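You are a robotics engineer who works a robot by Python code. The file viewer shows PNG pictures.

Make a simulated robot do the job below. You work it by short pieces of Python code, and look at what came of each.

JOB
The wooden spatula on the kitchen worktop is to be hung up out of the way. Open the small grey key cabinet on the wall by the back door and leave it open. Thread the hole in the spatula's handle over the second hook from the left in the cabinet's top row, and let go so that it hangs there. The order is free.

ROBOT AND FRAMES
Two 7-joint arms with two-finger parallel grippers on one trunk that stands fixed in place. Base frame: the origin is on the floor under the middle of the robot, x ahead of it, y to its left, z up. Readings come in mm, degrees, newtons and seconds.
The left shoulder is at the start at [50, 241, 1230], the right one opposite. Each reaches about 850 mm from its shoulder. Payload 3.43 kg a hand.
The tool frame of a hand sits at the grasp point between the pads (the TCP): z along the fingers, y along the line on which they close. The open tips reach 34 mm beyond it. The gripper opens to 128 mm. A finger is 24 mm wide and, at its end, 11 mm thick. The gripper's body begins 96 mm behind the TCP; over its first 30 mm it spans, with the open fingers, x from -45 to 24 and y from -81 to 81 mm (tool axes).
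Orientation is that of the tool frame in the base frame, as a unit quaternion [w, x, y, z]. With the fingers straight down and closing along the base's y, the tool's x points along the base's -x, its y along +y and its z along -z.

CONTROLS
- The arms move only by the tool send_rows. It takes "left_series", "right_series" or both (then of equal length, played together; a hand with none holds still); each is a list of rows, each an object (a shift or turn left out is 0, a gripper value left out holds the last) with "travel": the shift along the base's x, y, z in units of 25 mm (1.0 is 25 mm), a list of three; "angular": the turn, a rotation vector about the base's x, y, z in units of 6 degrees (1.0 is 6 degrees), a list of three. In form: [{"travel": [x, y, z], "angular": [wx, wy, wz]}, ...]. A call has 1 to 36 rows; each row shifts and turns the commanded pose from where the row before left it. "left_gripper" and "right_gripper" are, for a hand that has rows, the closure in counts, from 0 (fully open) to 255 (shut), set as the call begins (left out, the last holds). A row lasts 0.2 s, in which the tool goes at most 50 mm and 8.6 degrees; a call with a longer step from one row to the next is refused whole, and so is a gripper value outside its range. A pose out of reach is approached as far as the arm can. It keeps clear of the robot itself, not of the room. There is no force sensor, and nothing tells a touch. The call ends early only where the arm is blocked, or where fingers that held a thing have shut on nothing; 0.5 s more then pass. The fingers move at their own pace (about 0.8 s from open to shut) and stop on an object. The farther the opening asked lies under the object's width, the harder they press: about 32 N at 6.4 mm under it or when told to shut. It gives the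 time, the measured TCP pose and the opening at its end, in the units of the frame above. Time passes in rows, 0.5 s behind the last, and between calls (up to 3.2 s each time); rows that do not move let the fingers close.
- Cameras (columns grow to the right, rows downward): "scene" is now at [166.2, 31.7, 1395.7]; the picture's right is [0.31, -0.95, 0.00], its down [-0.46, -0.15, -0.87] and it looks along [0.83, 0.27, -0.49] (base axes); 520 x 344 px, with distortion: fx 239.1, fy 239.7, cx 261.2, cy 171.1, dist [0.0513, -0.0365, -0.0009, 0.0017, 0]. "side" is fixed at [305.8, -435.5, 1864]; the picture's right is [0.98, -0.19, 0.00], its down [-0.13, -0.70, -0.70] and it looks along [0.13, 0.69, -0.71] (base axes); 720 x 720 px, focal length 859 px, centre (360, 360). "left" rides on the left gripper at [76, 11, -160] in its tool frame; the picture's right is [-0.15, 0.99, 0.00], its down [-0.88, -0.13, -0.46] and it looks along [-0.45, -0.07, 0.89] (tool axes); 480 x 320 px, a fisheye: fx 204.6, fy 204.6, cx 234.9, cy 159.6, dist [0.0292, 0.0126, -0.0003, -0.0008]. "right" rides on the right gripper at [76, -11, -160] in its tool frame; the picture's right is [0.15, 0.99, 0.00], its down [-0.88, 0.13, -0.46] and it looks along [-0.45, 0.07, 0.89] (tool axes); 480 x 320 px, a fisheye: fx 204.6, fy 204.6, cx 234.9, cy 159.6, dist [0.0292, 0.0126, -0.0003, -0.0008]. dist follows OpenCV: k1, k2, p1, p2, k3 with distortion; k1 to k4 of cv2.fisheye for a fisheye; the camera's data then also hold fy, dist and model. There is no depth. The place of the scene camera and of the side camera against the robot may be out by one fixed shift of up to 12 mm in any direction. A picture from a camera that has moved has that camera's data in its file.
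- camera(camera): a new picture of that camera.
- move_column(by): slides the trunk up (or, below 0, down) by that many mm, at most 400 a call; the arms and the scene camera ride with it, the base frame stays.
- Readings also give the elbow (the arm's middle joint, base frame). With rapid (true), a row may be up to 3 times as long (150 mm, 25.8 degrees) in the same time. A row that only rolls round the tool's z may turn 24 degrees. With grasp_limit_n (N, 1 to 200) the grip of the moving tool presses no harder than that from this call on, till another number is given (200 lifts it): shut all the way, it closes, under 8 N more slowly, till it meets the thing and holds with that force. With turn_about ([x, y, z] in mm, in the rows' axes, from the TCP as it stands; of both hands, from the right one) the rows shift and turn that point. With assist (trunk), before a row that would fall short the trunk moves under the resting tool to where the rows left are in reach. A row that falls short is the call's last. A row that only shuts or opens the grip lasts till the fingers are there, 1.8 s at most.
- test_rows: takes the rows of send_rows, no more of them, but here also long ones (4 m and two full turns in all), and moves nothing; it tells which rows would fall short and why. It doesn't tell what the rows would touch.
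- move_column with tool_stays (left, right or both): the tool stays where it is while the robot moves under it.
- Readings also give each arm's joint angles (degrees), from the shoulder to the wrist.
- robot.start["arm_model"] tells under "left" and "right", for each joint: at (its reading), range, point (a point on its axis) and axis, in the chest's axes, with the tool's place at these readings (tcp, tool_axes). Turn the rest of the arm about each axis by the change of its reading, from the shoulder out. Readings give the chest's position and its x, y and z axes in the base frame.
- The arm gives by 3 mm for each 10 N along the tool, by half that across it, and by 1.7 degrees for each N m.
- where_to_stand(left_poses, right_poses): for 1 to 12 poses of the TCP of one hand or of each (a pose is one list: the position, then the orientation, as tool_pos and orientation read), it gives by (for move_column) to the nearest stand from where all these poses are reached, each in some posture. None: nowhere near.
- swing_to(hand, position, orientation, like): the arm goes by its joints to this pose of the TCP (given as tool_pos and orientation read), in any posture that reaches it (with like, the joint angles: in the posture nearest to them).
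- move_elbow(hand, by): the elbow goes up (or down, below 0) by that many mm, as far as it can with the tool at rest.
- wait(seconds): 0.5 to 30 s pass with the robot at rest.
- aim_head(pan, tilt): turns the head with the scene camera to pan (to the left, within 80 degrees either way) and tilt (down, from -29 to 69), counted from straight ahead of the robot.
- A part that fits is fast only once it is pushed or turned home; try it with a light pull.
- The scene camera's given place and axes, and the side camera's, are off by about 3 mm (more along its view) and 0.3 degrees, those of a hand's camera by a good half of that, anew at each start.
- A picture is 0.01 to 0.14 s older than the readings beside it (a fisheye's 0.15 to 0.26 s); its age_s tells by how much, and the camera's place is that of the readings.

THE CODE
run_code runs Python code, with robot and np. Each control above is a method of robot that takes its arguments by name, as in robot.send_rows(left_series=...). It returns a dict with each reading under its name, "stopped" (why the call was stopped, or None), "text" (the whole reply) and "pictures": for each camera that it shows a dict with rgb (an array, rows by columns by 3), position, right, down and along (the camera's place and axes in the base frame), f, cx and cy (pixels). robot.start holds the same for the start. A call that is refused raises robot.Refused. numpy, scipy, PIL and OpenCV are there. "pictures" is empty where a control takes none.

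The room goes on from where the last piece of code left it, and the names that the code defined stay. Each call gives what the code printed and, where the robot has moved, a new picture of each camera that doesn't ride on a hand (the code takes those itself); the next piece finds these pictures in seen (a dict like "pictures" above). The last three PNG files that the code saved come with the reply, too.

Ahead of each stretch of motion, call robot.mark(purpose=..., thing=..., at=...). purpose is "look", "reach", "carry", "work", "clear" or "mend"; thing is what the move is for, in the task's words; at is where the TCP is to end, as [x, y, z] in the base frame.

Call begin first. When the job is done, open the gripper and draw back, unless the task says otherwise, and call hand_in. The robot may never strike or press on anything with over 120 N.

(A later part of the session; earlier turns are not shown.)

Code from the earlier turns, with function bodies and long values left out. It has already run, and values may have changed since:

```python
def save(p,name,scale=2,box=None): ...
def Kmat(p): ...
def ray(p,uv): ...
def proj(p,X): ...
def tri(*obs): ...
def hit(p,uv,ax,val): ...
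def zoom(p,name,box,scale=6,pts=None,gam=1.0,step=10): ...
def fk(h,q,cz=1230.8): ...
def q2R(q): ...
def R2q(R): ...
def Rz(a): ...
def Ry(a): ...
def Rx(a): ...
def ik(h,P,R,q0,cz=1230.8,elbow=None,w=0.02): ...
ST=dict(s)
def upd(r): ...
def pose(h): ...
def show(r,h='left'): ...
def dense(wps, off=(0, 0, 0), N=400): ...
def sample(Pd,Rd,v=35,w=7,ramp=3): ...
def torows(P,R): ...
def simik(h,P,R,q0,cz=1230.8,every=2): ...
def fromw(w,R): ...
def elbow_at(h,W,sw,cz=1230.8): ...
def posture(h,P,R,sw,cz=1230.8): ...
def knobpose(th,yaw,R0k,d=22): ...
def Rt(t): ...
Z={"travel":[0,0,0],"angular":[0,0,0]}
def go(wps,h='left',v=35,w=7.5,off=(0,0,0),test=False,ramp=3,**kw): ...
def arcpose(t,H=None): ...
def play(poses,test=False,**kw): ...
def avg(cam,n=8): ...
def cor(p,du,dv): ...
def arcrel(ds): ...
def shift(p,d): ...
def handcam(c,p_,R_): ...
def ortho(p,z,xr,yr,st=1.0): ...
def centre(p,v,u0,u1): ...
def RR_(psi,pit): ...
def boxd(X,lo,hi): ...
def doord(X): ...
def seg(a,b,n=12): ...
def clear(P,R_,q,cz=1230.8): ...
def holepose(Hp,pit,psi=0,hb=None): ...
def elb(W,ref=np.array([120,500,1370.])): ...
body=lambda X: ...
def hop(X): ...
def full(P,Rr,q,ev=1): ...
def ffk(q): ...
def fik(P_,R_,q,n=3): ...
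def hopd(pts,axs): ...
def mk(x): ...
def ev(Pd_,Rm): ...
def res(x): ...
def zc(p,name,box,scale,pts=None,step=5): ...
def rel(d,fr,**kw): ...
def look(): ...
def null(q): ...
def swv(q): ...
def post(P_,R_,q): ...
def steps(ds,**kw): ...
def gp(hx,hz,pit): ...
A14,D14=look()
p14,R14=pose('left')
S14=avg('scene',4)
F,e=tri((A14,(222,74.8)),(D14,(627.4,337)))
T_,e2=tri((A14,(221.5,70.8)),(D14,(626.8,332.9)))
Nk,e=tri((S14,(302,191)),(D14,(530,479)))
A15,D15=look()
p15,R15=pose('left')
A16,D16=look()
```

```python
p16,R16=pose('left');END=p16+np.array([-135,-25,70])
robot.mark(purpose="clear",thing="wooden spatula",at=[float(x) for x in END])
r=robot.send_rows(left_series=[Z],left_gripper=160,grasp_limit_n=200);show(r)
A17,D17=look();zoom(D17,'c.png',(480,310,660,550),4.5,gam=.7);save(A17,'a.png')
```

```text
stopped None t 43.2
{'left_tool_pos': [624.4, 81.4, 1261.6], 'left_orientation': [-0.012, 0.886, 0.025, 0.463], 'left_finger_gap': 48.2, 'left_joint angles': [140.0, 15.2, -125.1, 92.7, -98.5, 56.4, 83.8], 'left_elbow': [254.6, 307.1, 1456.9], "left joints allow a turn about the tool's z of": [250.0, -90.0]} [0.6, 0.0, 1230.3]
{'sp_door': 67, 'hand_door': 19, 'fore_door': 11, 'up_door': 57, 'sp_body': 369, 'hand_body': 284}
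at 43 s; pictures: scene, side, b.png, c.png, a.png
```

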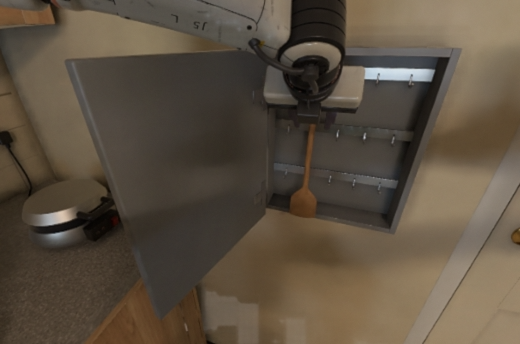

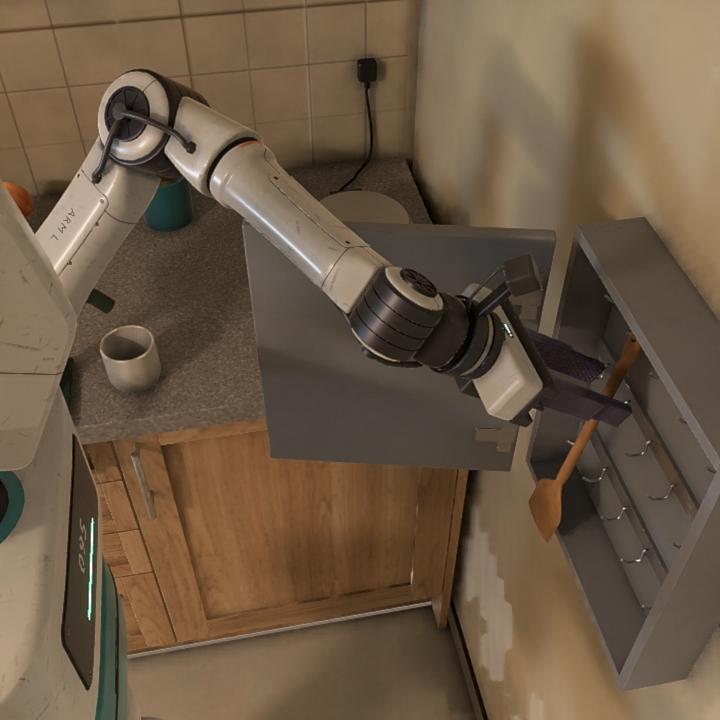

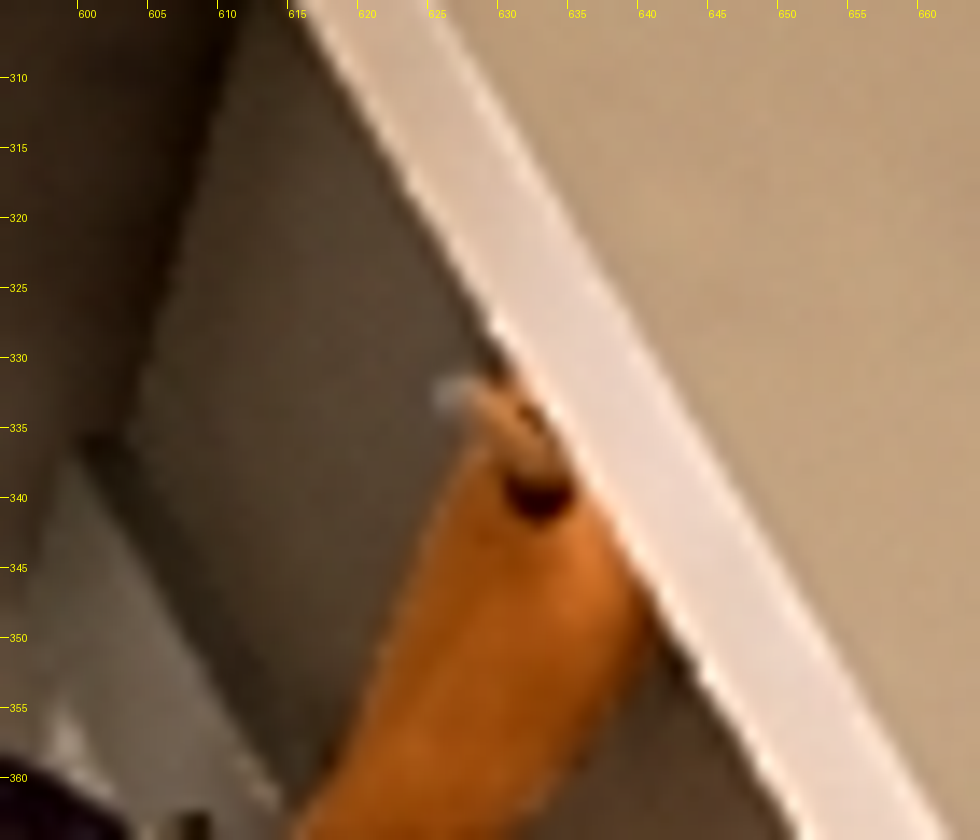

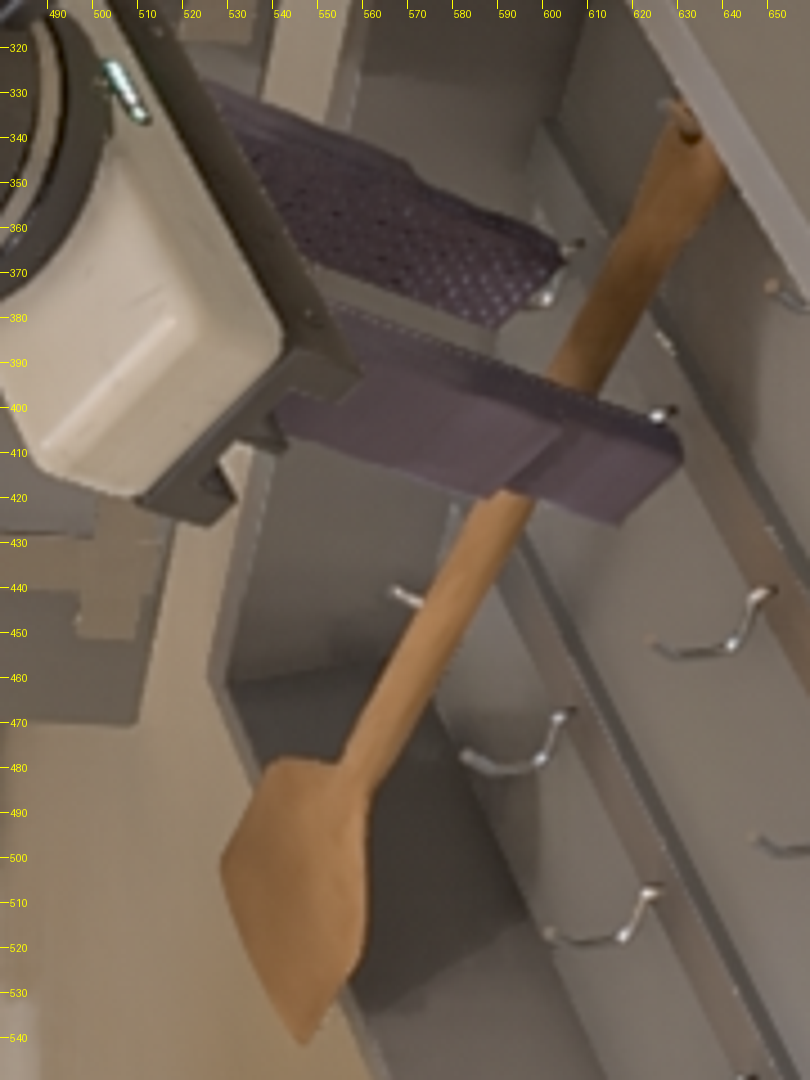

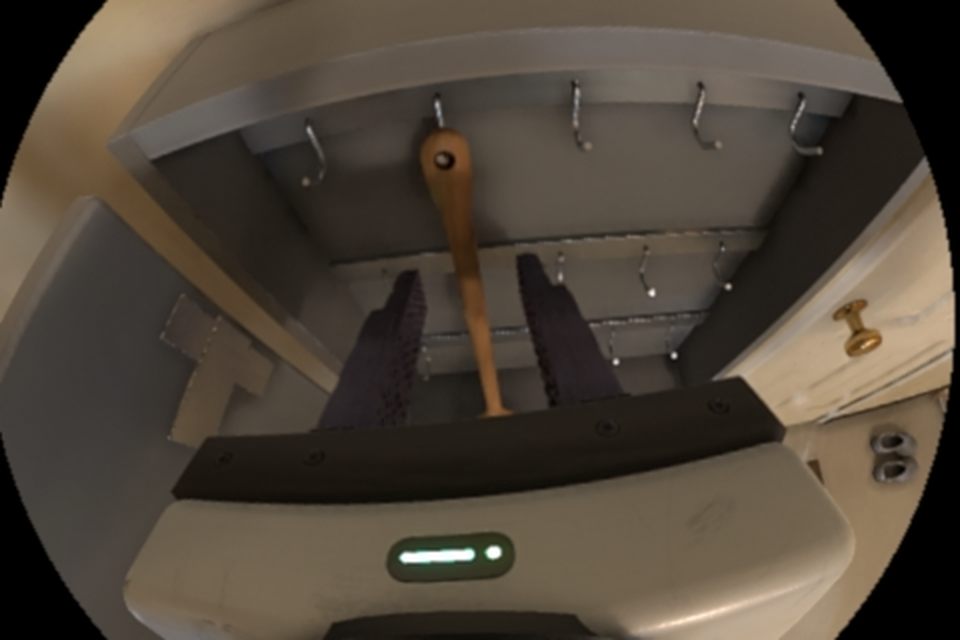

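```python
wp=[(p16-45*R16[:,2],R16),(END,R16)]
P,Rr=go(wp,test=True,v=28)
q=post(END,R16,ST['left_joint angles']);print(clear(END,R16,q))
r=go(wp,v=28)
A18,D18=look();zoom(D18,'c.png',(480,310,660,550),4.5,gam=.7);save(A18,'a.png')
```

```text
8 every row is in reach
{'sp_door': np.float64(107.29016381617853), 'hand_door': np.float64(82.54040884797689), 'fore_door': np.float64(73.79550287415948), 'up_door': np.float64(106.8312674763217), 'sp_body': np.float64(234.23149058026223), 'hand_body': np.float64(148.40978316877)}
stopped None t 45.3
{'left_tool_pos': [490.8, 56.1, 1330.8], 'left_orientation': [-0.011, 0.886, 0.023, 0.463], 'left_finger_gap': 48.2, 'left_joint angles': [153.0, 19.6, -111.1, 107.5, -88.4, 72.7, 88.1], 'left_elbow': [190.9, 329.5, 1490.7], "left joints allow a turn about the tool's z of": [260.0, -80.0]} [0.7, 0.1, 1230.1]
{'sp_door': 107, 'hand_door': 81, 'fore_door': 87, 'up_door': 123, 'sp_body': 235, 'hand_body': 150}
at 45 s; pictures: scene, side, b.png, c.png, a.png
```

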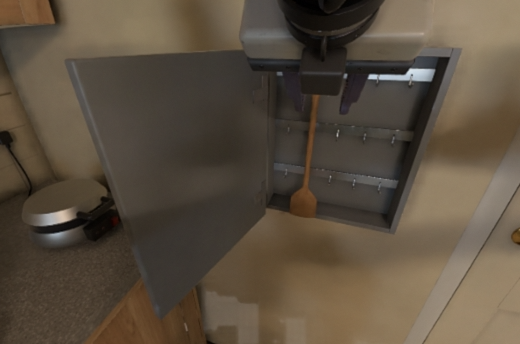

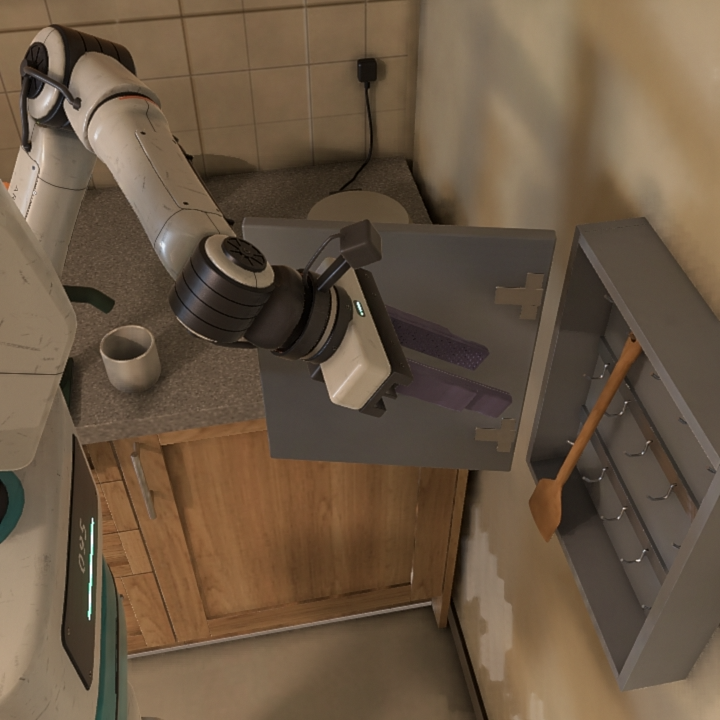

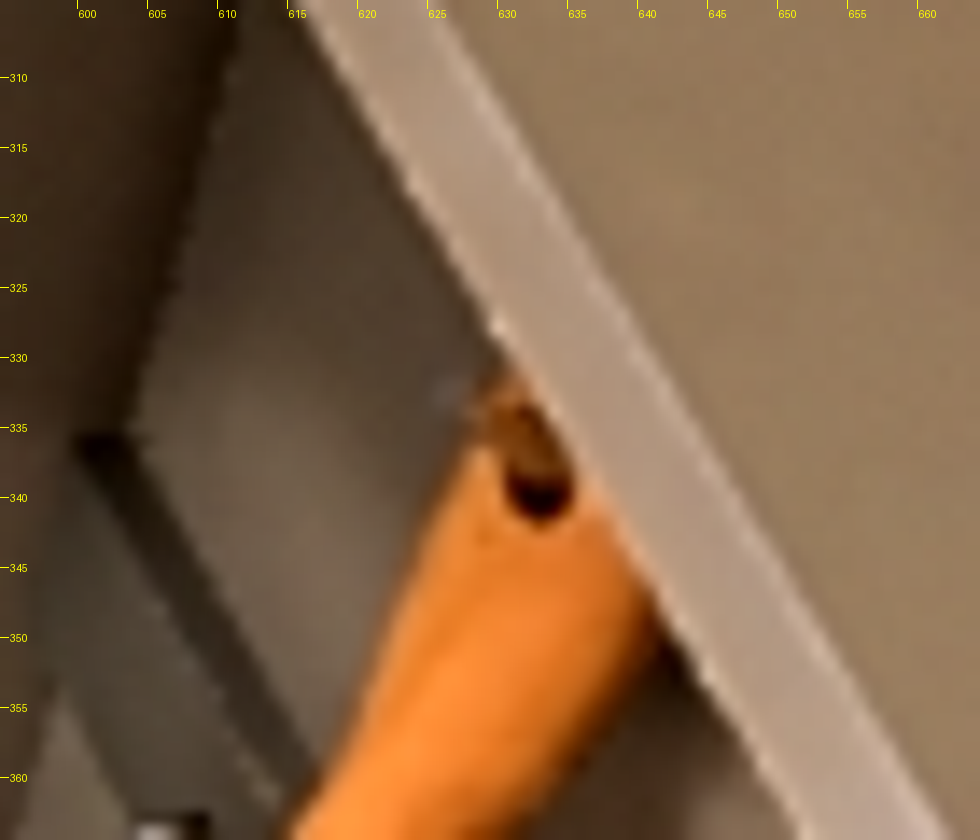

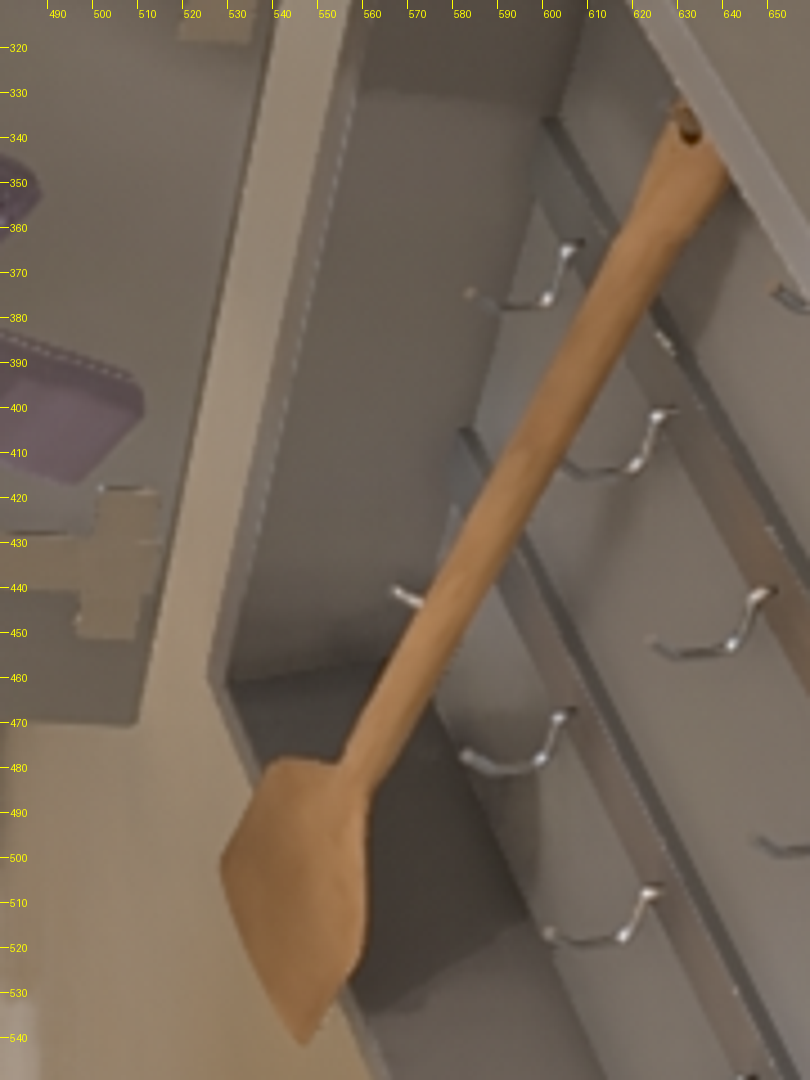

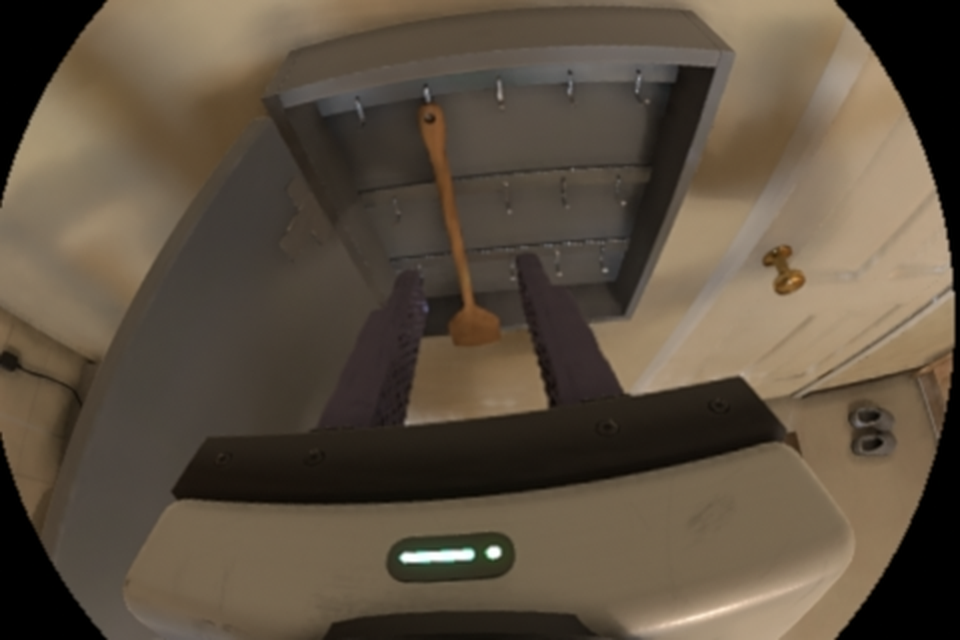

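```python
robot.wait(seconds=3)
D19=avg('side',5);d=np.abs(D19['rgb']-D18['rgb'])
print(d[320:550,520:650].mean(),d[320:550,520:650].max(),d[430:475,255:300].max())
zoom(D19,'c.png',(480,310,660,550),4.5,gam=.7)
```

```text
0.4363032329988852 10.200000000000003 1.8000000000000114
at 48 s; pictures: scene, side, c.png
```

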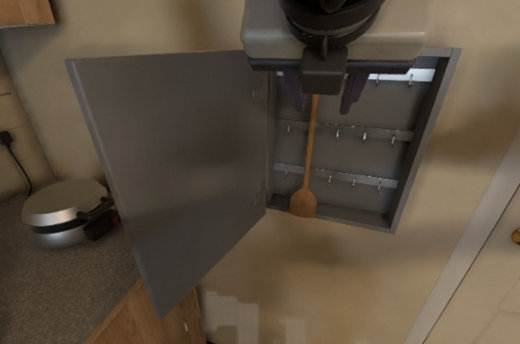

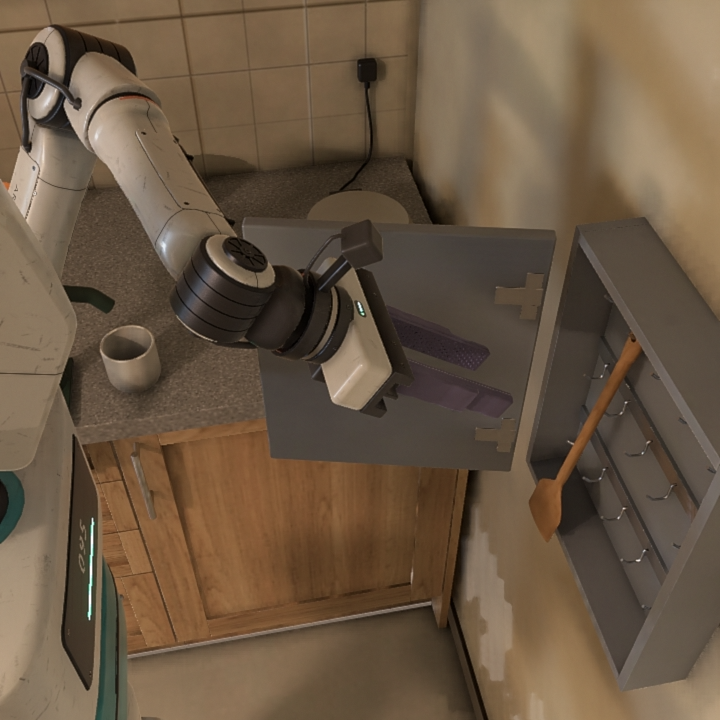

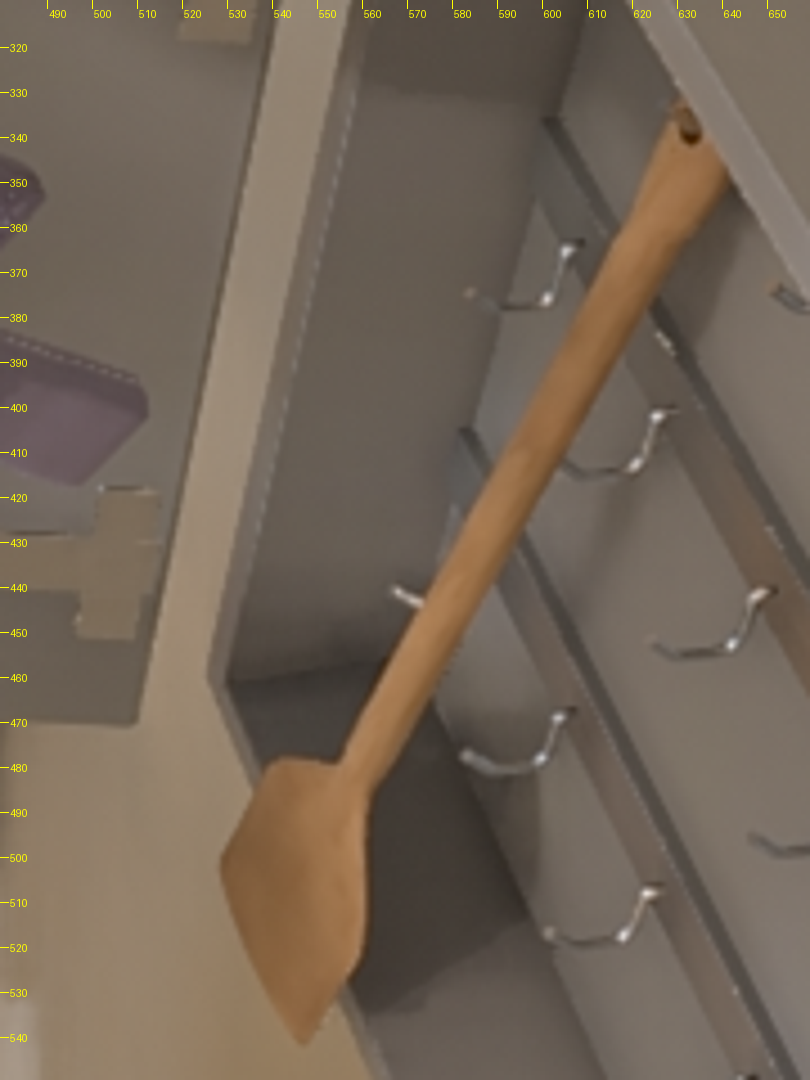

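Request:
hand_in()

```text
Handed in.
```

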